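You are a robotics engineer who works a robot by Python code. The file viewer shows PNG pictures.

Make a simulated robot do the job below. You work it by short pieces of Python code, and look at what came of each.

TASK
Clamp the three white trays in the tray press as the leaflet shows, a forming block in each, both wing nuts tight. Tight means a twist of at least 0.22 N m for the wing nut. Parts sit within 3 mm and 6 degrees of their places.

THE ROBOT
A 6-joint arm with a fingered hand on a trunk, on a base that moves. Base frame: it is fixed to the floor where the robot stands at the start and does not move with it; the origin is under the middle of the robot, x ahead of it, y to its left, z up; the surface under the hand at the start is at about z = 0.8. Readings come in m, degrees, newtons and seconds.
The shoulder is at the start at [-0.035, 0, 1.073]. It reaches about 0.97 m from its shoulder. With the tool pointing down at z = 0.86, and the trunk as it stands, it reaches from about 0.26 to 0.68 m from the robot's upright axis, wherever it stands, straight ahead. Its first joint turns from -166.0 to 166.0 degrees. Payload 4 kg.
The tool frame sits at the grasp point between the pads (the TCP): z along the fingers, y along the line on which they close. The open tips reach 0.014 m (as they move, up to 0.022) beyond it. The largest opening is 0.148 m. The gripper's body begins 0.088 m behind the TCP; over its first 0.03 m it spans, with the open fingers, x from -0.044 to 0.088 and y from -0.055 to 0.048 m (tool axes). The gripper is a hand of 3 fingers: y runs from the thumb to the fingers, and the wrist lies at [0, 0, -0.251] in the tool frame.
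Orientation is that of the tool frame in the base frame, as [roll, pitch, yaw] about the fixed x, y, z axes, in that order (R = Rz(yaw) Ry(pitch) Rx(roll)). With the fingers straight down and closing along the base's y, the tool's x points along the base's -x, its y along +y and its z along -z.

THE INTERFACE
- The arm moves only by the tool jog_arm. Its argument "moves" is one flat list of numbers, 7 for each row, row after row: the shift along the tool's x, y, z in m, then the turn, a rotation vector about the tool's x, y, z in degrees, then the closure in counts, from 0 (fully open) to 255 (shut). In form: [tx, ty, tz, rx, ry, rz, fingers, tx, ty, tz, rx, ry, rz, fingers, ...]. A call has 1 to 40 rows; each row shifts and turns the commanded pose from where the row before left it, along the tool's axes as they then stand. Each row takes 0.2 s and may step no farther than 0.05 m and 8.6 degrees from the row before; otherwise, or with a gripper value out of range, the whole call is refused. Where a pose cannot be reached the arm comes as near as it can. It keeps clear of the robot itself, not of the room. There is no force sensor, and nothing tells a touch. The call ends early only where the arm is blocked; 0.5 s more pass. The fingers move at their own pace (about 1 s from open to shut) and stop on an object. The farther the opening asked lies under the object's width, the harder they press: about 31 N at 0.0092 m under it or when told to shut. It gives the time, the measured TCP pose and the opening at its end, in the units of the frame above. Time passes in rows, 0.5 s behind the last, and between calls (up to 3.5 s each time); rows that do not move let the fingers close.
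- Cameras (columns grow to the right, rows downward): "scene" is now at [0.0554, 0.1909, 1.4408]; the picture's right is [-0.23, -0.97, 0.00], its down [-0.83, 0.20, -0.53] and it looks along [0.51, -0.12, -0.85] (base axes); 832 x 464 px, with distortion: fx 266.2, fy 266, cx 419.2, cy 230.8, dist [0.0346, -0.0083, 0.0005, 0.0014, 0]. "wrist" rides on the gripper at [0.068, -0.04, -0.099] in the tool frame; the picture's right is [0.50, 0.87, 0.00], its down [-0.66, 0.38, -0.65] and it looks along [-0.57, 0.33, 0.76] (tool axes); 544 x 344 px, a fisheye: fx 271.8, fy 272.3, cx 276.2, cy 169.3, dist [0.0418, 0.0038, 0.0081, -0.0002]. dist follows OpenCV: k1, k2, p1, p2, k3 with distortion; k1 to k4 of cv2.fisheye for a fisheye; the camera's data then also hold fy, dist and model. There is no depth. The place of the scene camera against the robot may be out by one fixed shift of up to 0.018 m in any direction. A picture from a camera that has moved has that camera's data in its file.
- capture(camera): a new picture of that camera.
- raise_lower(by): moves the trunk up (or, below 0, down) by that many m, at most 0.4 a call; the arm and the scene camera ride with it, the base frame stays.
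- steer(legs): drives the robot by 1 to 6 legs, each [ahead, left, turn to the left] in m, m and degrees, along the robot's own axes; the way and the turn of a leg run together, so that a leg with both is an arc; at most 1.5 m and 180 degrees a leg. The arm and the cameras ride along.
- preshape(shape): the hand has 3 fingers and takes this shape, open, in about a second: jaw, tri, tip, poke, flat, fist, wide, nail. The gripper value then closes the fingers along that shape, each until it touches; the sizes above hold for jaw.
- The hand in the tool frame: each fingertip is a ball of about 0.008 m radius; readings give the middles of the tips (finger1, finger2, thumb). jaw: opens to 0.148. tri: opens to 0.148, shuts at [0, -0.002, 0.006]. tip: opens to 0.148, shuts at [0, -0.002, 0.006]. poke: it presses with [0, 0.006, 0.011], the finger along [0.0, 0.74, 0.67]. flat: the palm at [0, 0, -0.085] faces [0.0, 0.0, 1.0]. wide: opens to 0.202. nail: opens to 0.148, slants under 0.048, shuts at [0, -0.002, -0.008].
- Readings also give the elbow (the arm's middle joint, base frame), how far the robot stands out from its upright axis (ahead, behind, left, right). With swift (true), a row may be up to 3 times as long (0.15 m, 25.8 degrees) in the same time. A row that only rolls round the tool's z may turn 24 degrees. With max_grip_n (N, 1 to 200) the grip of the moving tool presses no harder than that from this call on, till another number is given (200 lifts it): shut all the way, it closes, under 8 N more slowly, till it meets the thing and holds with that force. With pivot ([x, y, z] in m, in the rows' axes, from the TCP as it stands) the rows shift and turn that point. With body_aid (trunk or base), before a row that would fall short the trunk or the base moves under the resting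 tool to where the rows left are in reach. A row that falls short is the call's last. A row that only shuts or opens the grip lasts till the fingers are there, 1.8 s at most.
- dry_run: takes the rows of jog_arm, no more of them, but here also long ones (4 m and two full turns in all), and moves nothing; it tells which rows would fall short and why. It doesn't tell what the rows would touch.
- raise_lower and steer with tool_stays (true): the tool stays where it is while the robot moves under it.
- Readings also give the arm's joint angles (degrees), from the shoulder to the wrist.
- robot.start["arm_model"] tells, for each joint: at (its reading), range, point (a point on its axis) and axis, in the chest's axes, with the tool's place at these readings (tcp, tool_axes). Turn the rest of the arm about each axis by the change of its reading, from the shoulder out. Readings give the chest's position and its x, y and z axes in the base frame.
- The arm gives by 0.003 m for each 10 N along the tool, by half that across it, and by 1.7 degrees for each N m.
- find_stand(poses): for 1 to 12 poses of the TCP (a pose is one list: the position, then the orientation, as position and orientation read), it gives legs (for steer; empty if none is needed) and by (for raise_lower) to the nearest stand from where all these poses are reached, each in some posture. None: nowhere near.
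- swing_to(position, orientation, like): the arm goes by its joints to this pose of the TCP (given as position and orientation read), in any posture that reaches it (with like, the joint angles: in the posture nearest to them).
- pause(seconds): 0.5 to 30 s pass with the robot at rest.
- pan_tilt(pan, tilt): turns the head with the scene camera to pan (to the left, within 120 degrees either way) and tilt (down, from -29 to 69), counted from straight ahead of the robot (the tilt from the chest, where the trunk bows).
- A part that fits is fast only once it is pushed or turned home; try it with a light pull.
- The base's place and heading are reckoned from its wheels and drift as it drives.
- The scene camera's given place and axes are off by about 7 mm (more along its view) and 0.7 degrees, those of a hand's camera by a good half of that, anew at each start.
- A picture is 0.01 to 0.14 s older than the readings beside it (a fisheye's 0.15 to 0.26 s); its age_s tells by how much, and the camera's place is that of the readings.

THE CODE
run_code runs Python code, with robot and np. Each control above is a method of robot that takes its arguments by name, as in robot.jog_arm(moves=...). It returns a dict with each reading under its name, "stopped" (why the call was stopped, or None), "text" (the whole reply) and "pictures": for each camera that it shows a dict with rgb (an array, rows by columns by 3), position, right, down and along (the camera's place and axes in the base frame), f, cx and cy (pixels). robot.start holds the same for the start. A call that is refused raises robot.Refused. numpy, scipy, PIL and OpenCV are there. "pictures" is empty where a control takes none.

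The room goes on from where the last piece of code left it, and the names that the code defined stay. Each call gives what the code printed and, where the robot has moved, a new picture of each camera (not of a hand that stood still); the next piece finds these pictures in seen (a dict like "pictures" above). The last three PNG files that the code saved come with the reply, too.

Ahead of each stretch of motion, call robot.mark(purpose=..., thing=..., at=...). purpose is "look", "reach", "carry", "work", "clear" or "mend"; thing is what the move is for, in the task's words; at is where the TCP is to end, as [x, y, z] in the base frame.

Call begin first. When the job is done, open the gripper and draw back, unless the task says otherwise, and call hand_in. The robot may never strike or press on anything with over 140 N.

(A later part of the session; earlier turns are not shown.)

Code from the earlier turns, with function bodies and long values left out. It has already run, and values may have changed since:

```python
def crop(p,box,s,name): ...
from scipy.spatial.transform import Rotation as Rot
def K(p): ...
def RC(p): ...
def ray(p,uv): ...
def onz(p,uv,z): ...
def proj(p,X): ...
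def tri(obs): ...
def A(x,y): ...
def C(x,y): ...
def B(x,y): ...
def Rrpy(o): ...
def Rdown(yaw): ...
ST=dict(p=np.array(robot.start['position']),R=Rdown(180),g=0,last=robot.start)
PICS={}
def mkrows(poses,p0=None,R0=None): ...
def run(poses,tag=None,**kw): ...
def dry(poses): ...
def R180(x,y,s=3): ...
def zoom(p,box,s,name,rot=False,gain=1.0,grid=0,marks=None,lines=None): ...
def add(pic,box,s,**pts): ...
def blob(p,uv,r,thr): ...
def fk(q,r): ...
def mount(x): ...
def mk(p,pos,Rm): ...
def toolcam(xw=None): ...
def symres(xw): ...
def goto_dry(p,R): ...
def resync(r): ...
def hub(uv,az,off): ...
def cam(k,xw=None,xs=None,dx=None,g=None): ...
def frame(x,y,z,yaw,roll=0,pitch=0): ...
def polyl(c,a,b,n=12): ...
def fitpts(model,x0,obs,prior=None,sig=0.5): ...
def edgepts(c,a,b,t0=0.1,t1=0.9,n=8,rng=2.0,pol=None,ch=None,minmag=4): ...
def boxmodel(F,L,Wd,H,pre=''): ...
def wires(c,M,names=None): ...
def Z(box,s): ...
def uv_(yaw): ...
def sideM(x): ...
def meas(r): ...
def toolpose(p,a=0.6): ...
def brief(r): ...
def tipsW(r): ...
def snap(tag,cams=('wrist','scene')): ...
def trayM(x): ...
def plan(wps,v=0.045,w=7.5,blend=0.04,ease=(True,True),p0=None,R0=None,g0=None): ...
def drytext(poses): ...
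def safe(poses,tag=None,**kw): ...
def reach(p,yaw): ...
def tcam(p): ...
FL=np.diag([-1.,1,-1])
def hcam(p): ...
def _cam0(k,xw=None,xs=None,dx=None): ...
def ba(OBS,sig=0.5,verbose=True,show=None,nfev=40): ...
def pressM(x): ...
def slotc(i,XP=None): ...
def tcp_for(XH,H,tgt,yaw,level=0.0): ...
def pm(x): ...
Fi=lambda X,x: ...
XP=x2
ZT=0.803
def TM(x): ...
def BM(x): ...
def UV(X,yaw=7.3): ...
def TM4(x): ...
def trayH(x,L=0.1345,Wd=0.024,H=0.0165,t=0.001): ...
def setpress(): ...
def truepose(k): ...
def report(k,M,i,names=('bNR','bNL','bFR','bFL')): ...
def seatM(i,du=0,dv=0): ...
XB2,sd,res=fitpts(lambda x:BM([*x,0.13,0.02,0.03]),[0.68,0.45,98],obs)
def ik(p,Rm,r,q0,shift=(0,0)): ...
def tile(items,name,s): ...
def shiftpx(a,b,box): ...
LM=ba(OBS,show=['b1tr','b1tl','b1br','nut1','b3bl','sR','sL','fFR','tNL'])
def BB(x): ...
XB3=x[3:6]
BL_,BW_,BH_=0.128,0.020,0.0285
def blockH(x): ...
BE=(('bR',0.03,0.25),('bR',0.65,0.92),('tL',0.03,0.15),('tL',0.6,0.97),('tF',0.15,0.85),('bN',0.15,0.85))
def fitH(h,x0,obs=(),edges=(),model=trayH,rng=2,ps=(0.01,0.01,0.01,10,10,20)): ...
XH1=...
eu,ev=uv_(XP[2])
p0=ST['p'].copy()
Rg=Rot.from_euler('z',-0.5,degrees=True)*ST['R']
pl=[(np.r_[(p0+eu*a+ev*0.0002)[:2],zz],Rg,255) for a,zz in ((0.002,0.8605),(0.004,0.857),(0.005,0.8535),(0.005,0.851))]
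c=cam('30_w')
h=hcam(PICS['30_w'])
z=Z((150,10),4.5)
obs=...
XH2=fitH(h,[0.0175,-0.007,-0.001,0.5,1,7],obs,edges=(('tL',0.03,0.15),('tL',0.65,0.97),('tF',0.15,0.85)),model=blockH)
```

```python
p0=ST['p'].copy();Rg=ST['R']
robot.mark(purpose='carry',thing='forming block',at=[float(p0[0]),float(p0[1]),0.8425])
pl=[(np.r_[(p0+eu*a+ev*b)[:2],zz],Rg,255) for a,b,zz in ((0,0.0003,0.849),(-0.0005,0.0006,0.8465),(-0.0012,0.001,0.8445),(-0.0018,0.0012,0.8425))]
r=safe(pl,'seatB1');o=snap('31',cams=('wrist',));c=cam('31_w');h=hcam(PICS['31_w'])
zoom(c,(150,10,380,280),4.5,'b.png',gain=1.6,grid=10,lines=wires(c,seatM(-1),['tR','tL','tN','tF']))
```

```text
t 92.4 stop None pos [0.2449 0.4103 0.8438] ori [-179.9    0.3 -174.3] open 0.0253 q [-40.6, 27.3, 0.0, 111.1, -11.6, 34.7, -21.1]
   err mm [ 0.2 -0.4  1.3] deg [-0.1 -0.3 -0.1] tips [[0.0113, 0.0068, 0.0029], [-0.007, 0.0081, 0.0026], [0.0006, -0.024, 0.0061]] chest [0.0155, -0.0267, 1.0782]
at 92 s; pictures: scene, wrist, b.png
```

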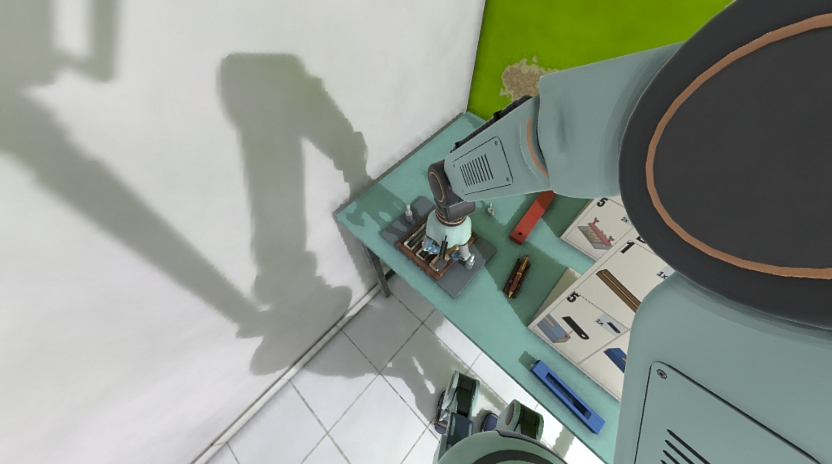

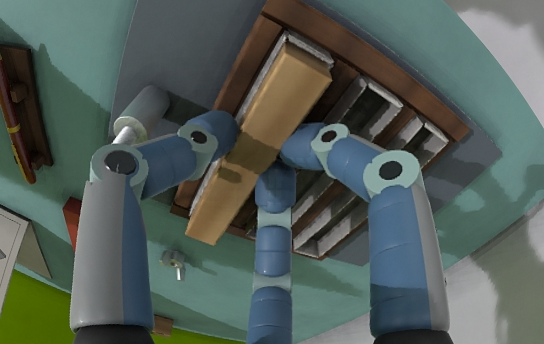

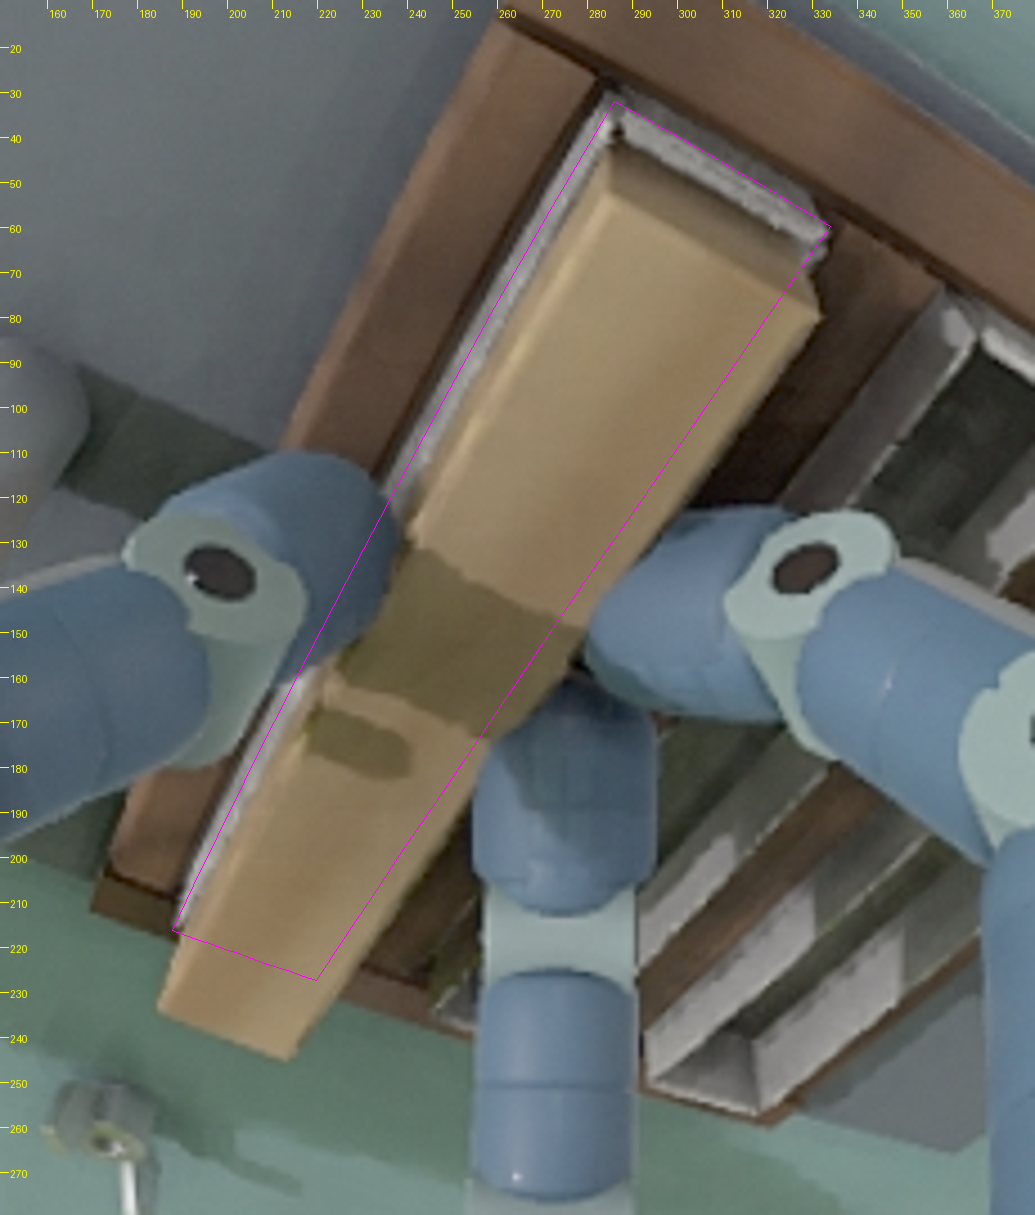

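```python
z=Z((150,10),4.5)
XH3=fitH(h,[0.017,-0.0075,0,0.8,1,0],[(h,'tNR',z(608,190)),(h,'tNL',z(823,318)),(h,'tFR',z(156,1010)),(h,'tFL',z(291,1063))],edges=(('tL',0.03,0.15),('tL',0.65,0.97),('tF',0.15,0.85)),model=blockH,ps=(0.01,0.01,0.01,10,1,20))
report('31_w',blockH(XH3),-1,names=('tNR','tNL','tFR','tFL'))
P=ST['p'].copy();P[2]=0.8435;Rg=ST['R']
robot.mark(purpose='clear',thing='forming block',at=[float(P[0]),float(P[1]),0.91])
pl=[(P,Rg,183),(P,Rg,183)]+[(np.r_[P[:2],zz],Rg,183) for zz in (0.848,0.858,0.876,0.898,0.912,0.916,0.916)]
r=safe(pl,'relB1');o=snap('32');c=cam('32_w')
def bseat(i,zt=0.8435): s=slotc(i);return boxmodel(frame(s[0],s[1],zt,XP[2]),BL_,BW_,BH_)
zoom(c,(140,0,440,260),4.6,'a.png',gain=1.6,grid=10,lines=sum([wires(c,seatM(i),['tR','tL','tN','tF']) for i in(0,1)],[])+wires(c,bseat(-1),['tR','tL','tN','tF']))
```

```text
inhand [ 0.0148 -0.009   0.0036  1.4344  2.546   1.6112] [0.0003 0.0002 0.0006 0.168  1.3185 0.4081] rms 0.54 26
tNR [-0.0646 -0.0117  0.848 ]
tNL [-0.0646  0.0083  0.8489]
tFR [ 0.0634 -0.0113  0.845 ]
tFL [0.0634 0.0086 0.8459]
true-cmd mm [ 0.1301 -0.2552  0.7609] [-0.0597 -0.2653 -0.0557]
t 94.4 stop None pos [0.2456 0.4108 0.917 ] ori [-179.9    0.2 -174.3] open 0.0412 q [-41.5, 19.5, 0.0, 109.1, -9.5, 44.4, -23.0]
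   err mm [0.9 0.1 1. ] deg [-0.  -0.2 -0. ] tips [[0.0255, 0.0142, 0.0066], [-0.0253, 0.0147, 0.0062], [0.0001, -0.0295, 0.0064]] chest [0.0157, -0.0265, 1.0781]
at 94 s; pictures: scene, wrist, a.png
```

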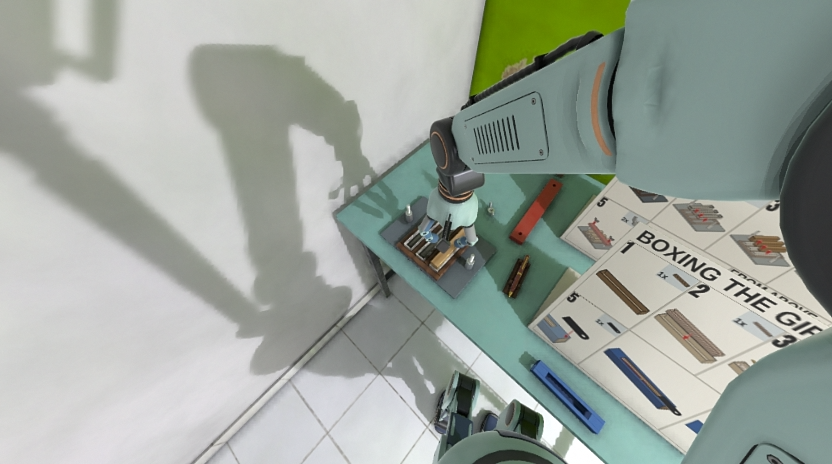

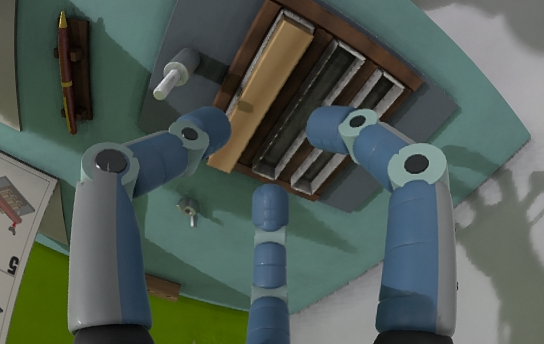

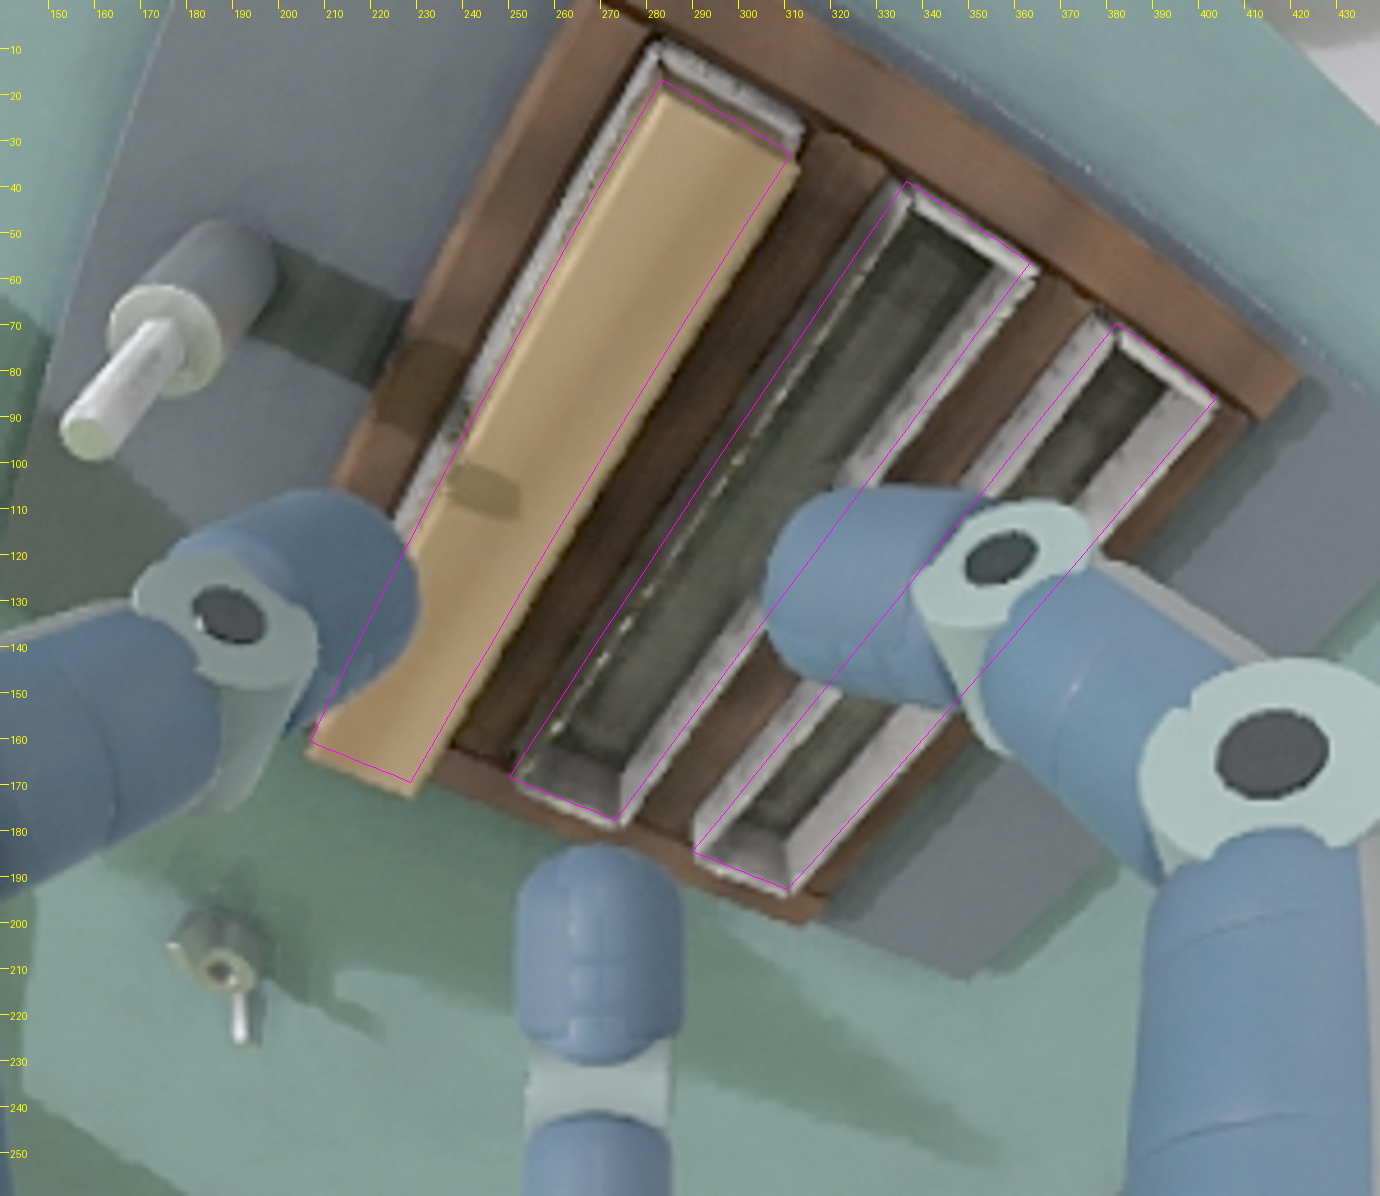

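```python
import inspect
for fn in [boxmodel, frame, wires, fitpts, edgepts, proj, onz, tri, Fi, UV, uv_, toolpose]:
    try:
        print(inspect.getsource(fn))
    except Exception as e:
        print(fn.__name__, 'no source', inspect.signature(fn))
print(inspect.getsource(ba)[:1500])
print(BE, list(PICS.keys()), XP, FL)
from PIL import Image
Image.fromarray(PICS['32_w']['rgb']).resize((1088,688),Image.LANCZOS).save('a.png')
Image.fromarray(PICS['32_s']['rgb']).resize((1664,928),Image.LANCZOS).save('b.png')
```

```text
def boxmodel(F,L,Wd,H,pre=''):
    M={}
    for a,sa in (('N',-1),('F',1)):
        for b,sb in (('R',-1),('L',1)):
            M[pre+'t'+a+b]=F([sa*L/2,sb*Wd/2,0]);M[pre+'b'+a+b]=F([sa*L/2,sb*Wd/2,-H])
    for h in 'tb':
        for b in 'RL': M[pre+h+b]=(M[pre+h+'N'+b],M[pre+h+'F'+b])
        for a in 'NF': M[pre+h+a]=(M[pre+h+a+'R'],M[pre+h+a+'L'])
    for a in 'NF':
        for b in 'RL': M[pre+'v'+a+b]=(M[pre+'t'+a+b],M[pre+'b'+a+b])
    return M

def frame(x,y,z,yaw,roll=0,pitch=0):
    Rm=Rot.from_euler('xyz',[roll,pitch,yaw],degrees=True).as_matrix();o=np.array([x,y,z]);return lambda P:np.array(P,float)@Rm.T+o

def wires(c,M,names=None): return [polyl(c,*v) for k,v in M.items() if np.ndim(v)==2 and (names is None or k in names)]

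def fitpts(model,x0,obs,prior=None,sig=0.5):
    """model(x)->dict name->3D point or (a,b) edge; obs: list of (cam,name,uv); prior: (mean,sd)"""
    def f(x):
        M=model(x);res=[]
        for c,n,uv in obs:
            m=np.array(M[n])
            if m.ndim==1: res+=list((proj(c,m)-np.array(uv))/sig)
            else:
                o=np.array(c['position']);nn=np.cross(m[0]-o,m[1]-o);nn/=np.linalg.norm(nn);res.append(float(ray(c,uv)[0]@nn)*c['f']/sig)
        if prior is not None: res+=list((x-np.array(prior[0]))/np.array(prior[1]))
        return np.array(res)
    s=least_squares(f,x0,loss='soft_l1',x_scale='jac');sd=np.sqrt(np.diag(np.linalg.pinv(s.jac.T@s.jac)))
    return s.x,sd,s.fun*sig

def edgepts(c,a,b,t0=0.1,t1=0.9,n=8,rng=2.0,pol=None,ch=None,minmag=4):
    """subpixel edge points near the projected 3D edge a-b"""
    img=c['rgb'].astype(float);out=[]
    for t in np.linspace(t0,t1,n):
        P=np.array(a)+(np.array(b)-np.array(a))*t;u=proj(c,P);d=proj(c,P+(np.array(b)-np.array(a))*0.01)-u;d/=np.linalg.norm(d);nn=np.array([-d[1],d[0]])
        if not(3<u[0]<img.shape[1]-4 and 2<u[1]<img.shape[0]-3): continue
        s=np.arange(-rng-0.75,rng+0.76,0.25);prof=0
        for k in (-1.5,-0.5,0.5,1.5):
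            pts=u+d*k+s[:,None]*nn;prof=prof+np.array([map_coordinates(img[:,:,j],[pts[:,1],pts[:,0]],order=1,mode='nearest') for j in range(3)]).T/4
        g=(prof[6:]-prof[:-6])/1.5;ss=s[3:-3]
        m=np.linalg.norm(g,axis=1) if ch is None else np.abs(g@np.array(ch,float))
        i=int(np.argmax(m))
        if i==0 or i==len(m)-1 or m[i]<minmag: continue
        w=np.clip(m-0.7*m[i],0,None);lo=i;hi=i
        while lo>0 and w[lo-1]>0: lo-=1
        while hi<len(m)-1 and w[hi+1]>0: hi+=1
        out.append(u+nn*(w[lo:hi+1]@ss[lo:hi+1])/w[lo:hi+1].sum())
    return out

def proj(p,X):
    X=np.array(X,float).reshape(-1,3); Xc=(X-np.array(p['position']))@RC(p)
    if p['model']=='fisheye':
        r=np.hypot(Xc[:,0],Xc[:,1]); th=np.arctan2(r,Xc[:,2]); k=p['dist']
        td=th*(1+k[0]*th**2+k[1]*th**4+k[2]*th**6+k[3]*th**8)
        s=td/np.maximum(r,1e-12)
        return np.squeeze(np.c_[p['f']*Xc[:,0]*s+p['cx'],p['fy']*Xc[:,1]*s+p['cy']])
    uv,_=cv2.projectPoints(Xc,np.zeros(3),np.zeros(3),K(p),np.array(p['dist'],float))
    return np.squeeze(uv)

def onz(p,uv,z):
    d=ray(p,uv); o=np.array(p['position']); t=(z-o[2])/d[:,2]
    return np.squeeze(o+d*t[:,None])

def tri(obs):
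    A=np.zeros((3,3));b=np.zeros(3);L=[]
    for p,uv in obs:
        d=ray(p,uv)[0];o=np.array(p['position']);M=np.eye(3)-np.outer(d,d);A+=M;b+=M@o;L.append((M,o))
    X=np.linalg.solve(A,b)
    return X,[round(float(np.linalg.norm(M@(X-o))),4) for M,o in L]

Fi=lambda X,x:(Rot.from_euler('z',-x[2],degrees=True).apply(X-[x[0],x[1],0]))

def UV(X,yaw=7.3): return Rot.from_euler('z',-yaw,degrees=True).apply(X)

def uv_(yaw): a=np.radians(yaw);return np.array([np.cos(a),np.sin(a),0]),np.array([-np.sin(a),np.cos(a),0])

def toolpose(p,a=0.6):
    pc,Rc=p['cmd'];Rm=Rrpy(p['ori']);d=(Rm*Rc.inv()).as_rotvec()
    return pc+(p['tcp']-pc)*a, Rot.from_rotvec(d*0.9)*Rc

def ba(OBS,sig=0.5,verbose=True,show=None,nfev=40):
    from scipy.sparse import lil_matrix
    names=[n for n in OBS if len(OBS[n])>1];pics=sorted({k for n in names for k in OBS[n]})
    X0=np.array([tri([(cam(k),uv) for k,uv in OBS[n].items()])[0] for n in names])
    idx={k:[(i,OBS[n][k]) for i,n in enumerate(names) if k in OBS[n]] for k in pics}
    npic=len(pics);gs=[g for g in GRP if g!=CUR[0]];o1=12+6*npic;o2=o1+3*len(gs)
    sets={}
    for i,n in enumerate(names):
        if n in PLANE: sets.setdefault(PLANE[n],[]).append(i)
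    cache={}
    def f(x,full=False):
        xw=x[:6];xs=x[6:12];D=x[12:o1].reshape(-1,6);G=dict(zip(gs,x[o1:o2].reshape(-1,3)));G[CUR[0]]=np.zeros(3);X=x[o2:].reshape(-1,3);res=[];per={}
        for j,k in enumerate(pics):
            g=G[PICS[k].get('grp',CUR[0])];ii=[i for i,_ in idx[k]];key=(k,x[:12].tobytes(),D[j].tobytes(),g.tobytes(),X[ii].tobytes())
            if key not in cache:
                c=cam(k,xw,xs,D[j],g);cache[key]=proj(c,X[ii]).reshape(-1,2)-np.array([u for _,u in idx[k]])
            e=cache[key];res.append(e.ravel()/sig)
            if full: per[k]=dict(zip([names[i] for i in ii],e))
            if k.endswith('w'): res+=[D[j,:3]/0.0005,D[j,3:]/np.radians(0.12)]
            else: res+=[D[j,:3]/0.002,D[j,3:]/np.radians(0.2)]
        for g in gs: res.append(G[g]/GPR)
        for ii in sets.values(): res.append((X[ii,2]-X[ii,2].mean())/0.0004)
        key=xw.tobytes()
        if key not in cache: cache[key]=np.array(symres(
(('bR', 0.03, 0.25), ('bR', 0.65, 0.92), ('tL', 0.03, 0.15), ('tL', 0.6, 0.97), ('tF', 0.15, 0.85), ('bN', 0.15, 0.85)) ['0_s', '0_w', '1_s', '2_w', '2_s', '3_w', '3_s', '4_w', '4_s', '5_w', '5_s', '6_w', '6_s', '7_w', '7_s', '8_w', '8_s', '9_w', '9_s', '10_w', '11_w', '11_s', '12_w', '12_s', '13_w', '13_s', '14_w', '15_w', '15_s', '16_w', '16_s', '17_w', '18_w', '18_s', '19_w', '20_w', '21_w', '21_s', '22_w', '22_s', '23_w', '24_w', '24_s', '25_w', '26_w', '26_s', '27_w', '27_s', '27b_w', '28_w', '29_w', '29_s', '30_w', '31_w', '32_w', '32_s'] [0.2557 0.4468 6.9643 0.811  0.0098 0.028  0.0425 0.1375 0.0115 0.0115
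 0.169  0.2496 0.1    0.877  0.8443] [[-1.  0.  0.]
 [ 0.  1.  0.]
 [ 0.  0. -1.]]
at 94 s; pictures: a.png, b.png
```

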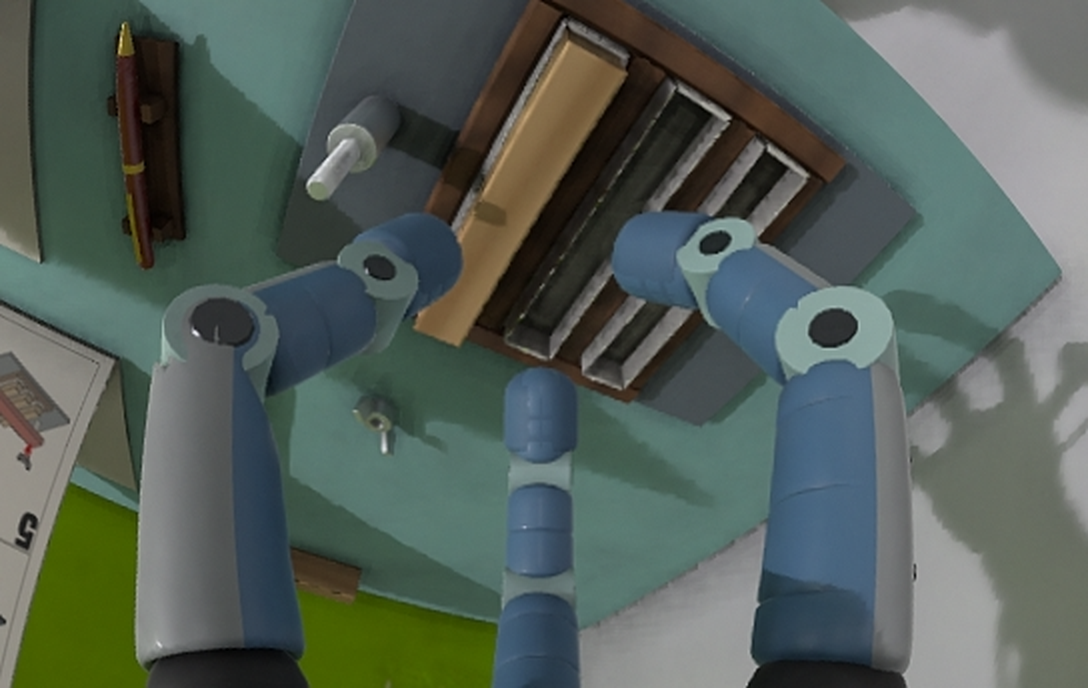

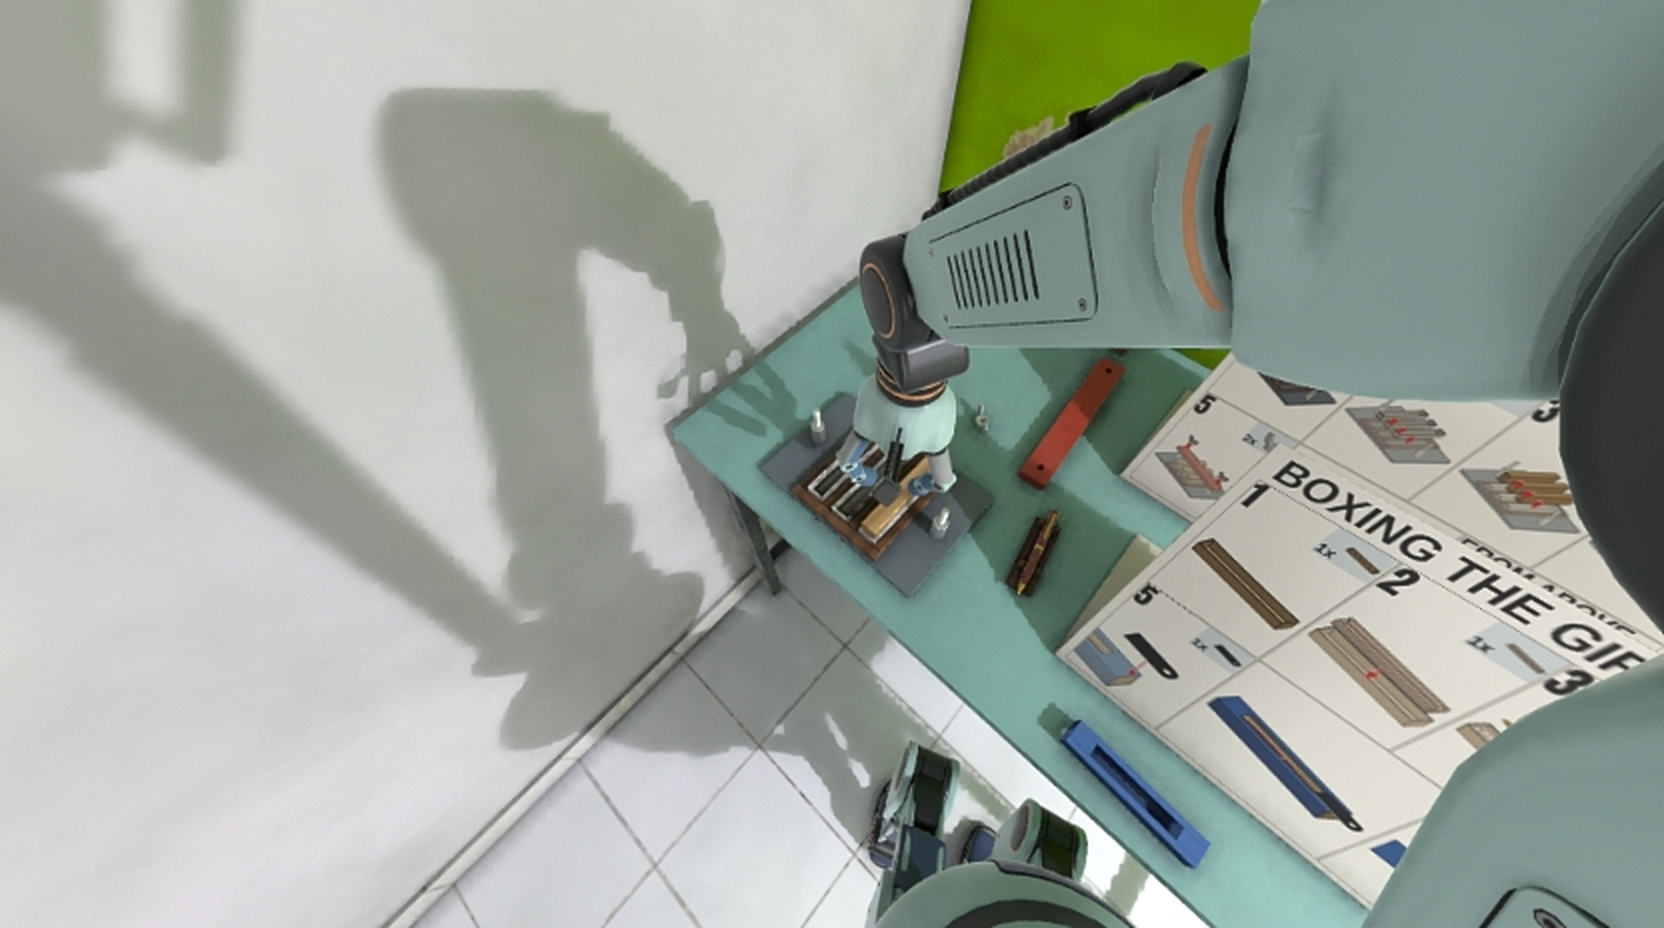

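```python
c=cam('32_w')
zoom(c,(190,0,340,190),6,'a.png',gain=1.3,grid=10)
c2=cam('32_s')
zoom(c2,(380,190,500,300),9,'b.png',gain=1.3,grid=10)
print([ (k,np.round(PICS[k]['tcp'],3),np.round(PICS[k]['ori'],0),PICS[k]['grp']) for k in PICS if k.endswith('w')])
```

```text
[('0_w', array([0.281, 0.202, 1.09 ]), array([-180.,    0.,  180.]), 0), ('2_w', array([0.51, 0.04, 1.14]), array([-180.,   -0.,  145.]), 0), ('3_w', array([ 0.33, -0.36,  1.05]), array([-180.,    0.,  160.]), 0), ('4_w', array([ 0.328, -0.36 ,  1.05 ]), array([-180.,    0.,  160.]), 1), ('5_w', array([ 0.313, -0.301,  0.914]), array([ 180.,   -0., -171.]), 1), ('6_w', array([ 0.292, -0.293,  0.815]), array([-180.,   -0., -172.]), 1), ('7_w', array([ 0.345, -0.371,  0.863]), array([ 180.,    0., -176.]), 1), ('8_w', array([ 0.346, -0.398,  0.837]), array([ 180.,    0., -177.]), 1), ('9_w', array([ 0.347, -0.386,  0.82 ]), array([ 180.,    0., -177.]), 1), ('10_w', array([ 0.355, -0.351,  1.125]), array([-180.,   -0.,  172.]), 1), ('11_w', array([ 0.476, -0.201,  1.125]), array([-180.,    0., -163.]), 2), ('12_w', array([0.234, 0.439, 0.984]), array([-180.,    0., -172.]), 2), ('13_w', array([0.243, 0.496, 0.844]), array([-180.,   -0., -172.]), 2), ('14_w', array([0.242, 0.496, 0.835]), array([-180.,   -0., -172.]), 2), ('15_w', array([0.242, 0.495, 0.895]), array([-180.,    0., -172.]), 2), ('16_w', array([ 0.607, -0.399,  0.85 ]), array([-180.,   -0.,  -80.]), 2), ('17_w', array([ 0.607, -0.399,  0.819]), array([-180.,   -0.,  -80.]), 2), ('18_w', array([0.29 , 0.445, 0.851]), array([180.,   0.,   7.]), 2), ('19_w', array([0.293, 0.445, 0.841]), array([180.,   0.,   9.]), 2), ('20_w', array([0.293, 0.445, 0.835]), array([180.,  -0.,   9.]), 2), ('21_w', array([0.292, 0.444, 0.892]), array([180.,  -0.,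   9.]), 2), ('22_w', array([ 0.452, -0.346,  0.876]), array([ 180.,    0., -173.]), 2), ('23_w', array([ 0.453, -0.345,  0.82 ]), array([-180.,    0., -173.]), 2), ('24_w', array([0.223, 0.409, 0.852]), array([ 180.,    0., -173.]), 2), ('25_w', array([0.223, 0.409, 0.834]), array([-180.,    1., -173.]), 2), ('26_w', array([0.223, 0.408, 0.902]), array([ 180.,    1., -173.]), 2), ('27_w', array([0.523, 0.41 , 0.866]), array([-180.,    0., -172.]), 2), ('27b_w', array([0.523, 0.41 , 0.866]), array([-180.,    0., -172.]), 2), ('28_w', array([0.521, 0.41 , 0.833]), array([ 180.,    0., -173.]), 2), ('29_w', array([0.241, 0.409, 0.863]), array([-180.,    0., -174.]), 2), ('30_w', array([0.246, 0.41 , 0.851]), array([-180.,    0., -174.]), 2), ('31_w', array([0.245, 0.41 , 0.844]), array([-180.,    0., -174.]), 2), ('32_w', array([0.246, 0.411, 0.917]), array([-180.,    0., -174.]), 2)]
at 94 s; pictures: a.png, b.png
```

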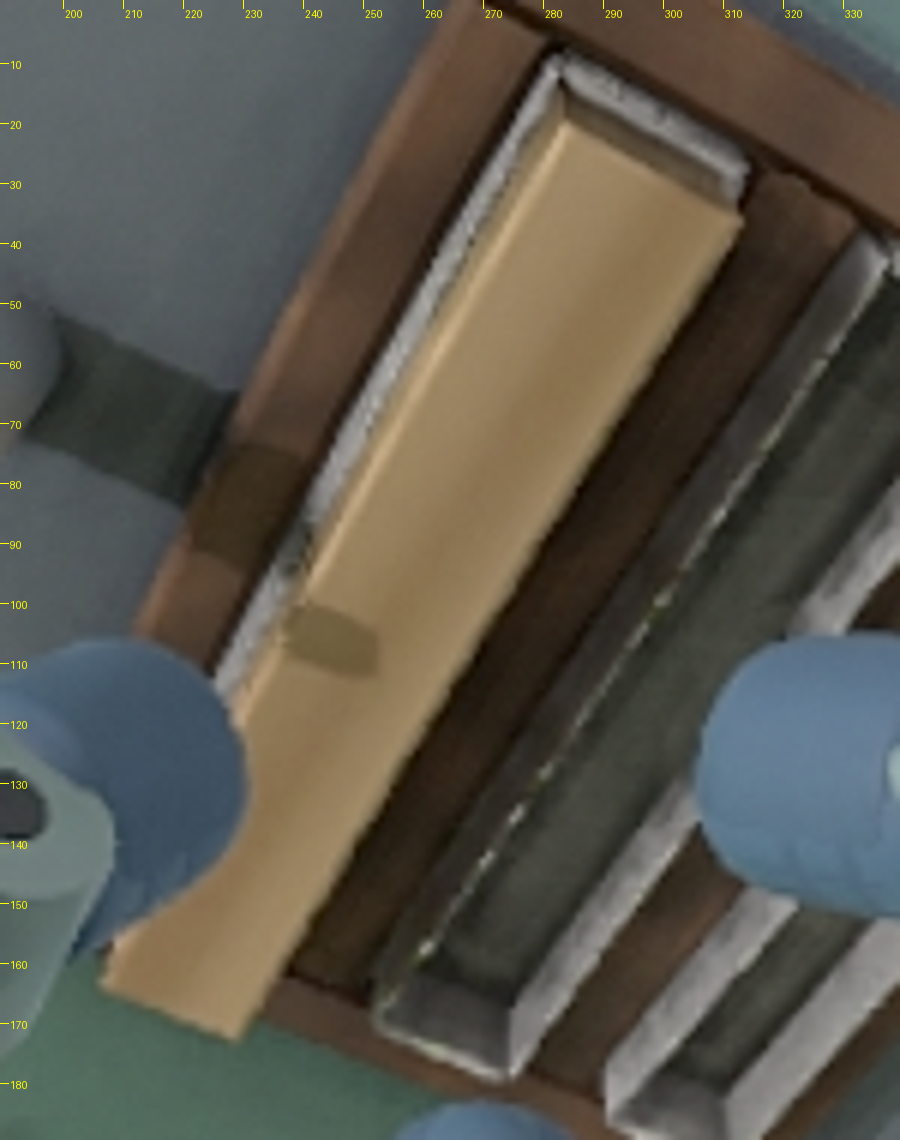

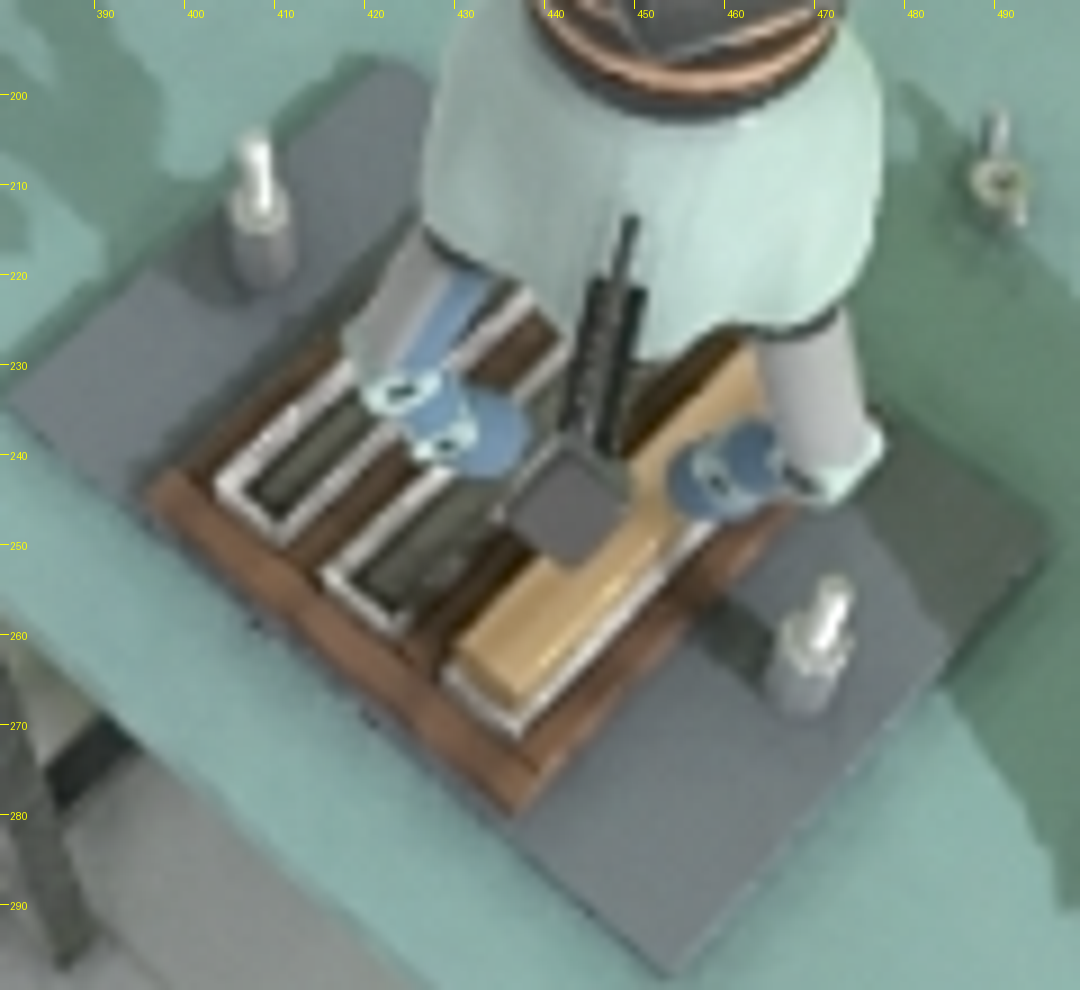

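```python
z=Z((190,0,340,190),6)
obs=[(c,'tNR',z(566,121)),(c,'tNL',z(745,219)),(c,'tFR',z(99,985)),(c,'tFL',z(240,1042))]
s=slotc(-1)
x0=[s[0],s[1],0.845,XP[2],0,0]
x,sd,res=fitpts(blockH,x0,obs,prior=(x0,[0.001,0.001,0.01,1,3,5]))
print(x,sd,res); print(Fi(x[:3],XP))
for n,uv in [('tNR',z(566,121)),('tNL',z(745,219)),('tFR',z(99,985)),('tFL',z(240,1042))]:
    print(n,[np.round(Fi(onz(c,uv,zz),XP)-[0,-XP[6],0],4) for zz in (0.841,0.8435,0.846)])
L=wires(c,seatM(0),['tR','tL','tN','tF'])+wires(c,seatM(1),['tR','tL','tN','tF'])+wires(c,seatM(-1),['tR','tL','tN','tF'])+wires(c,blockH(x),['tR','tL','tN','tF'])
zoom(c,(190,0,420,210),5,'a.png',gain=1.3,lines=L)
zoom(cam('16_w'),(0,0,544,344),2,'b.png',gain=1.2,lines=wires(cam('16_w'),BM([XB3[0],XB3[1],99.06,BL_,BW_,BH_])))
zoom(cam('11_w'),(0,0,544,344),2,'c.png',gain=1.2,lines=wires(cam('11_w'),BM([XB3[0],XB3[1],99.06,BL_,BW_,BH_])))
print(XB3,XB2,ZT,BH_)
```

```text
[0.2607 0.4048 0.8501 7.1306 0.5152 2.2144] [0.0005 0.0004 0.0017 0.3133 2.037  1.0648] [ 0.0711 -0.2461 -0.1041  0.1934  0.5978  0.3075 -0.7302 -0.2495 -0.0818
  0.1374  0.2541  0.0831  0.0859  0.2214]
[-0.0001 -0.0422  0.8501]
tNR [array([-0.0623, -0.0086,  0.841 ]), array([-0.0626, -0.0089,  0.8435]), array([-0.063 , -0.0092,  0.846 ])]
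tNL [array([-0.0626,  0.0128,  0.841 ]), array([-0.0629,  0.0122,  0.8435]), array([-0.0633,  0.0116,  0.846 ])]
tFR [array([ 0.0697, -0.0094,  0.841 ]), array([ 0.0674, -0.0097,  0.8435]), array([ 0.0652, -0.0099,  0.846 ])]
tFL [array([0.0698, 0.0127, 0.841 ]), array([0.0676, 0.0121, 0.8435]), array([0.0653, 0.0115, 0.846 ])]
[ 0.6576 -0.3112 99.0597] [ 0.6866  0.434  97.4199] 0.803 0.0285
at 94 s; pictures: a.png, b.png, c.png
```

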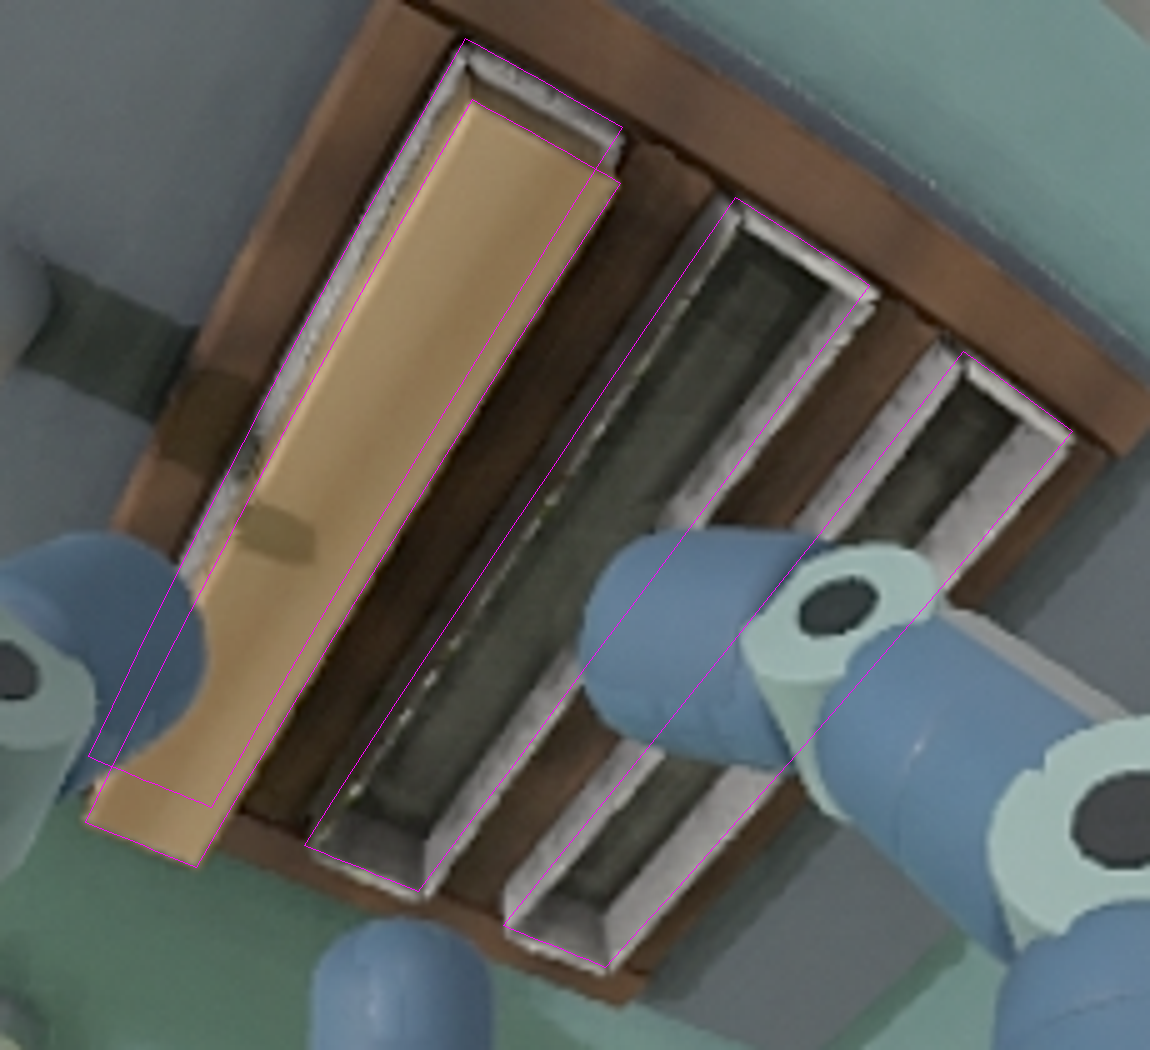

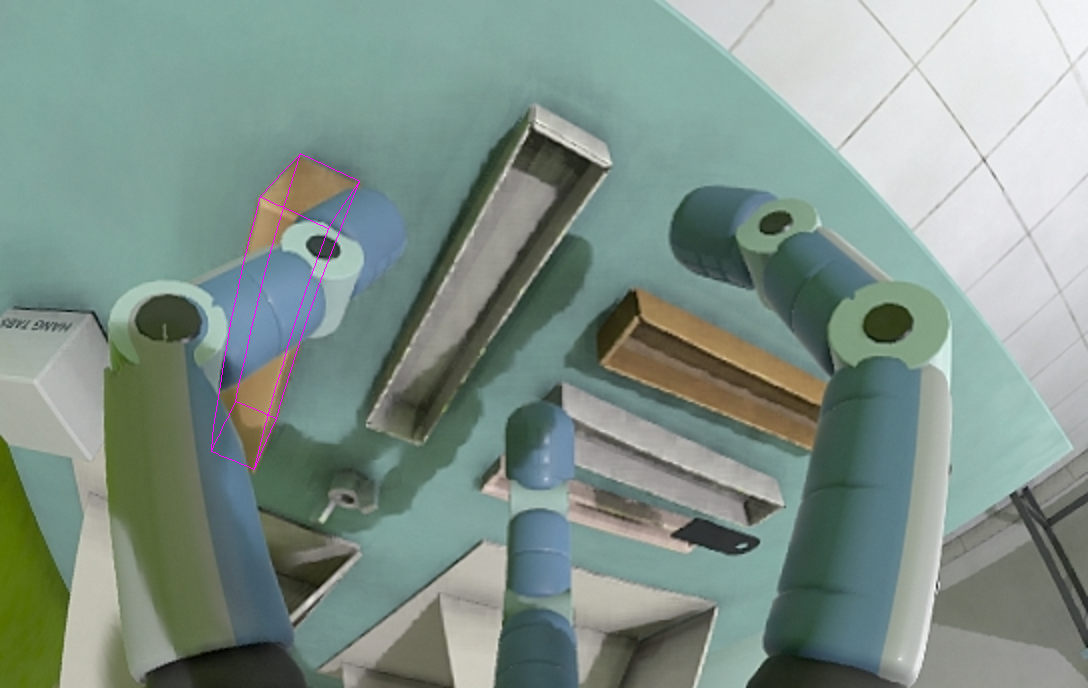

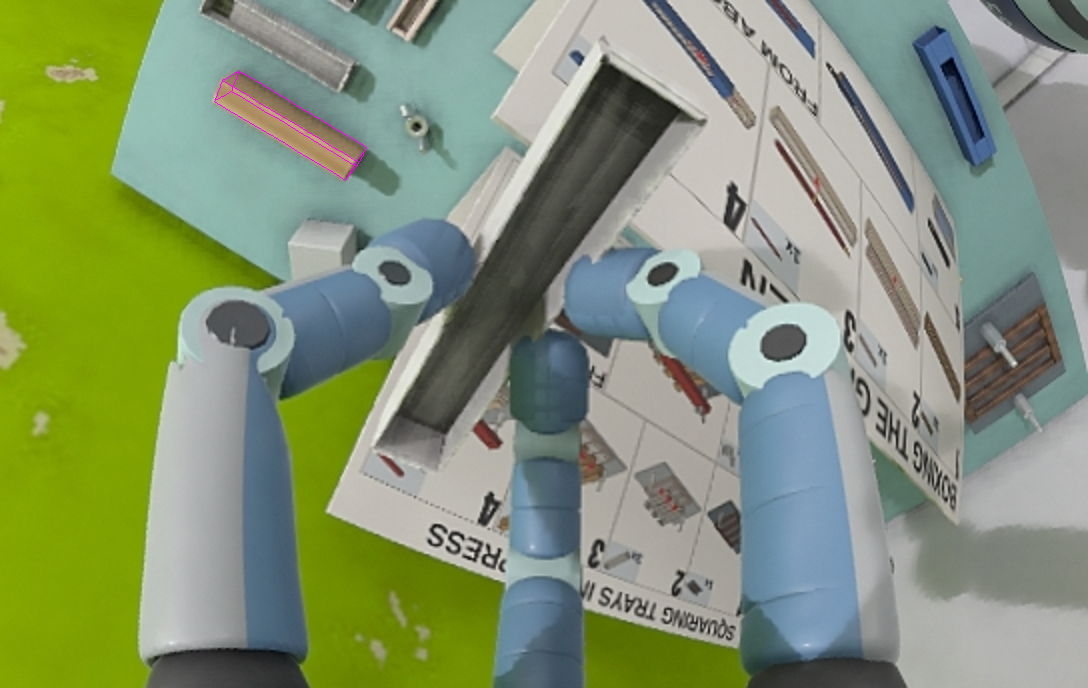

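```python
zoom(cam('11_w'),(90,20,270,160),6,'a.png',gain=1.2,grid=10)
zoom(cam('16_w'),(0,130,130,270),6,'b.png',gain=1.2,grid=10)
zoom(cam('22_w'),(0,0,544,344),2,'c.png',gain=1.2,grid=20)
print([k for k in LM])
```

```text
['hF', 'hN', 'nut1', 'sR', 'sL', 'band', 'l2BL', 'pFR', 'pNR', 'pFL', 'pNL', 'b1tr', 'b1tl', 'b1br', 'l2TL', 'l1BL', 'l1TL', 'l2TR', 'l1BR', 'tFR', 'ph1', 'ph2', 'tabh', 'brN', 't2N', 'l2BR', 'pn', 'st1', 'nut2', 't1FR', 't1FL', 't2FR', 't2FL', 'liFR', 'liFL', 'liNL', 'cuA', 'cuB', 'cuC', 'cuD', 'b3bl', 't3FL', 'sbNR', 'stNL', 'stNR', 'brbN', 't2NL', 'fFR', 'svR', 'fNL', 'tNL', 'svL', 'fFL', 'barNR', 'barbNR', 'barbNL', 't3a', 't3b', 't3c']
at 94 s; pictures: a.png, b.png, c.png
```

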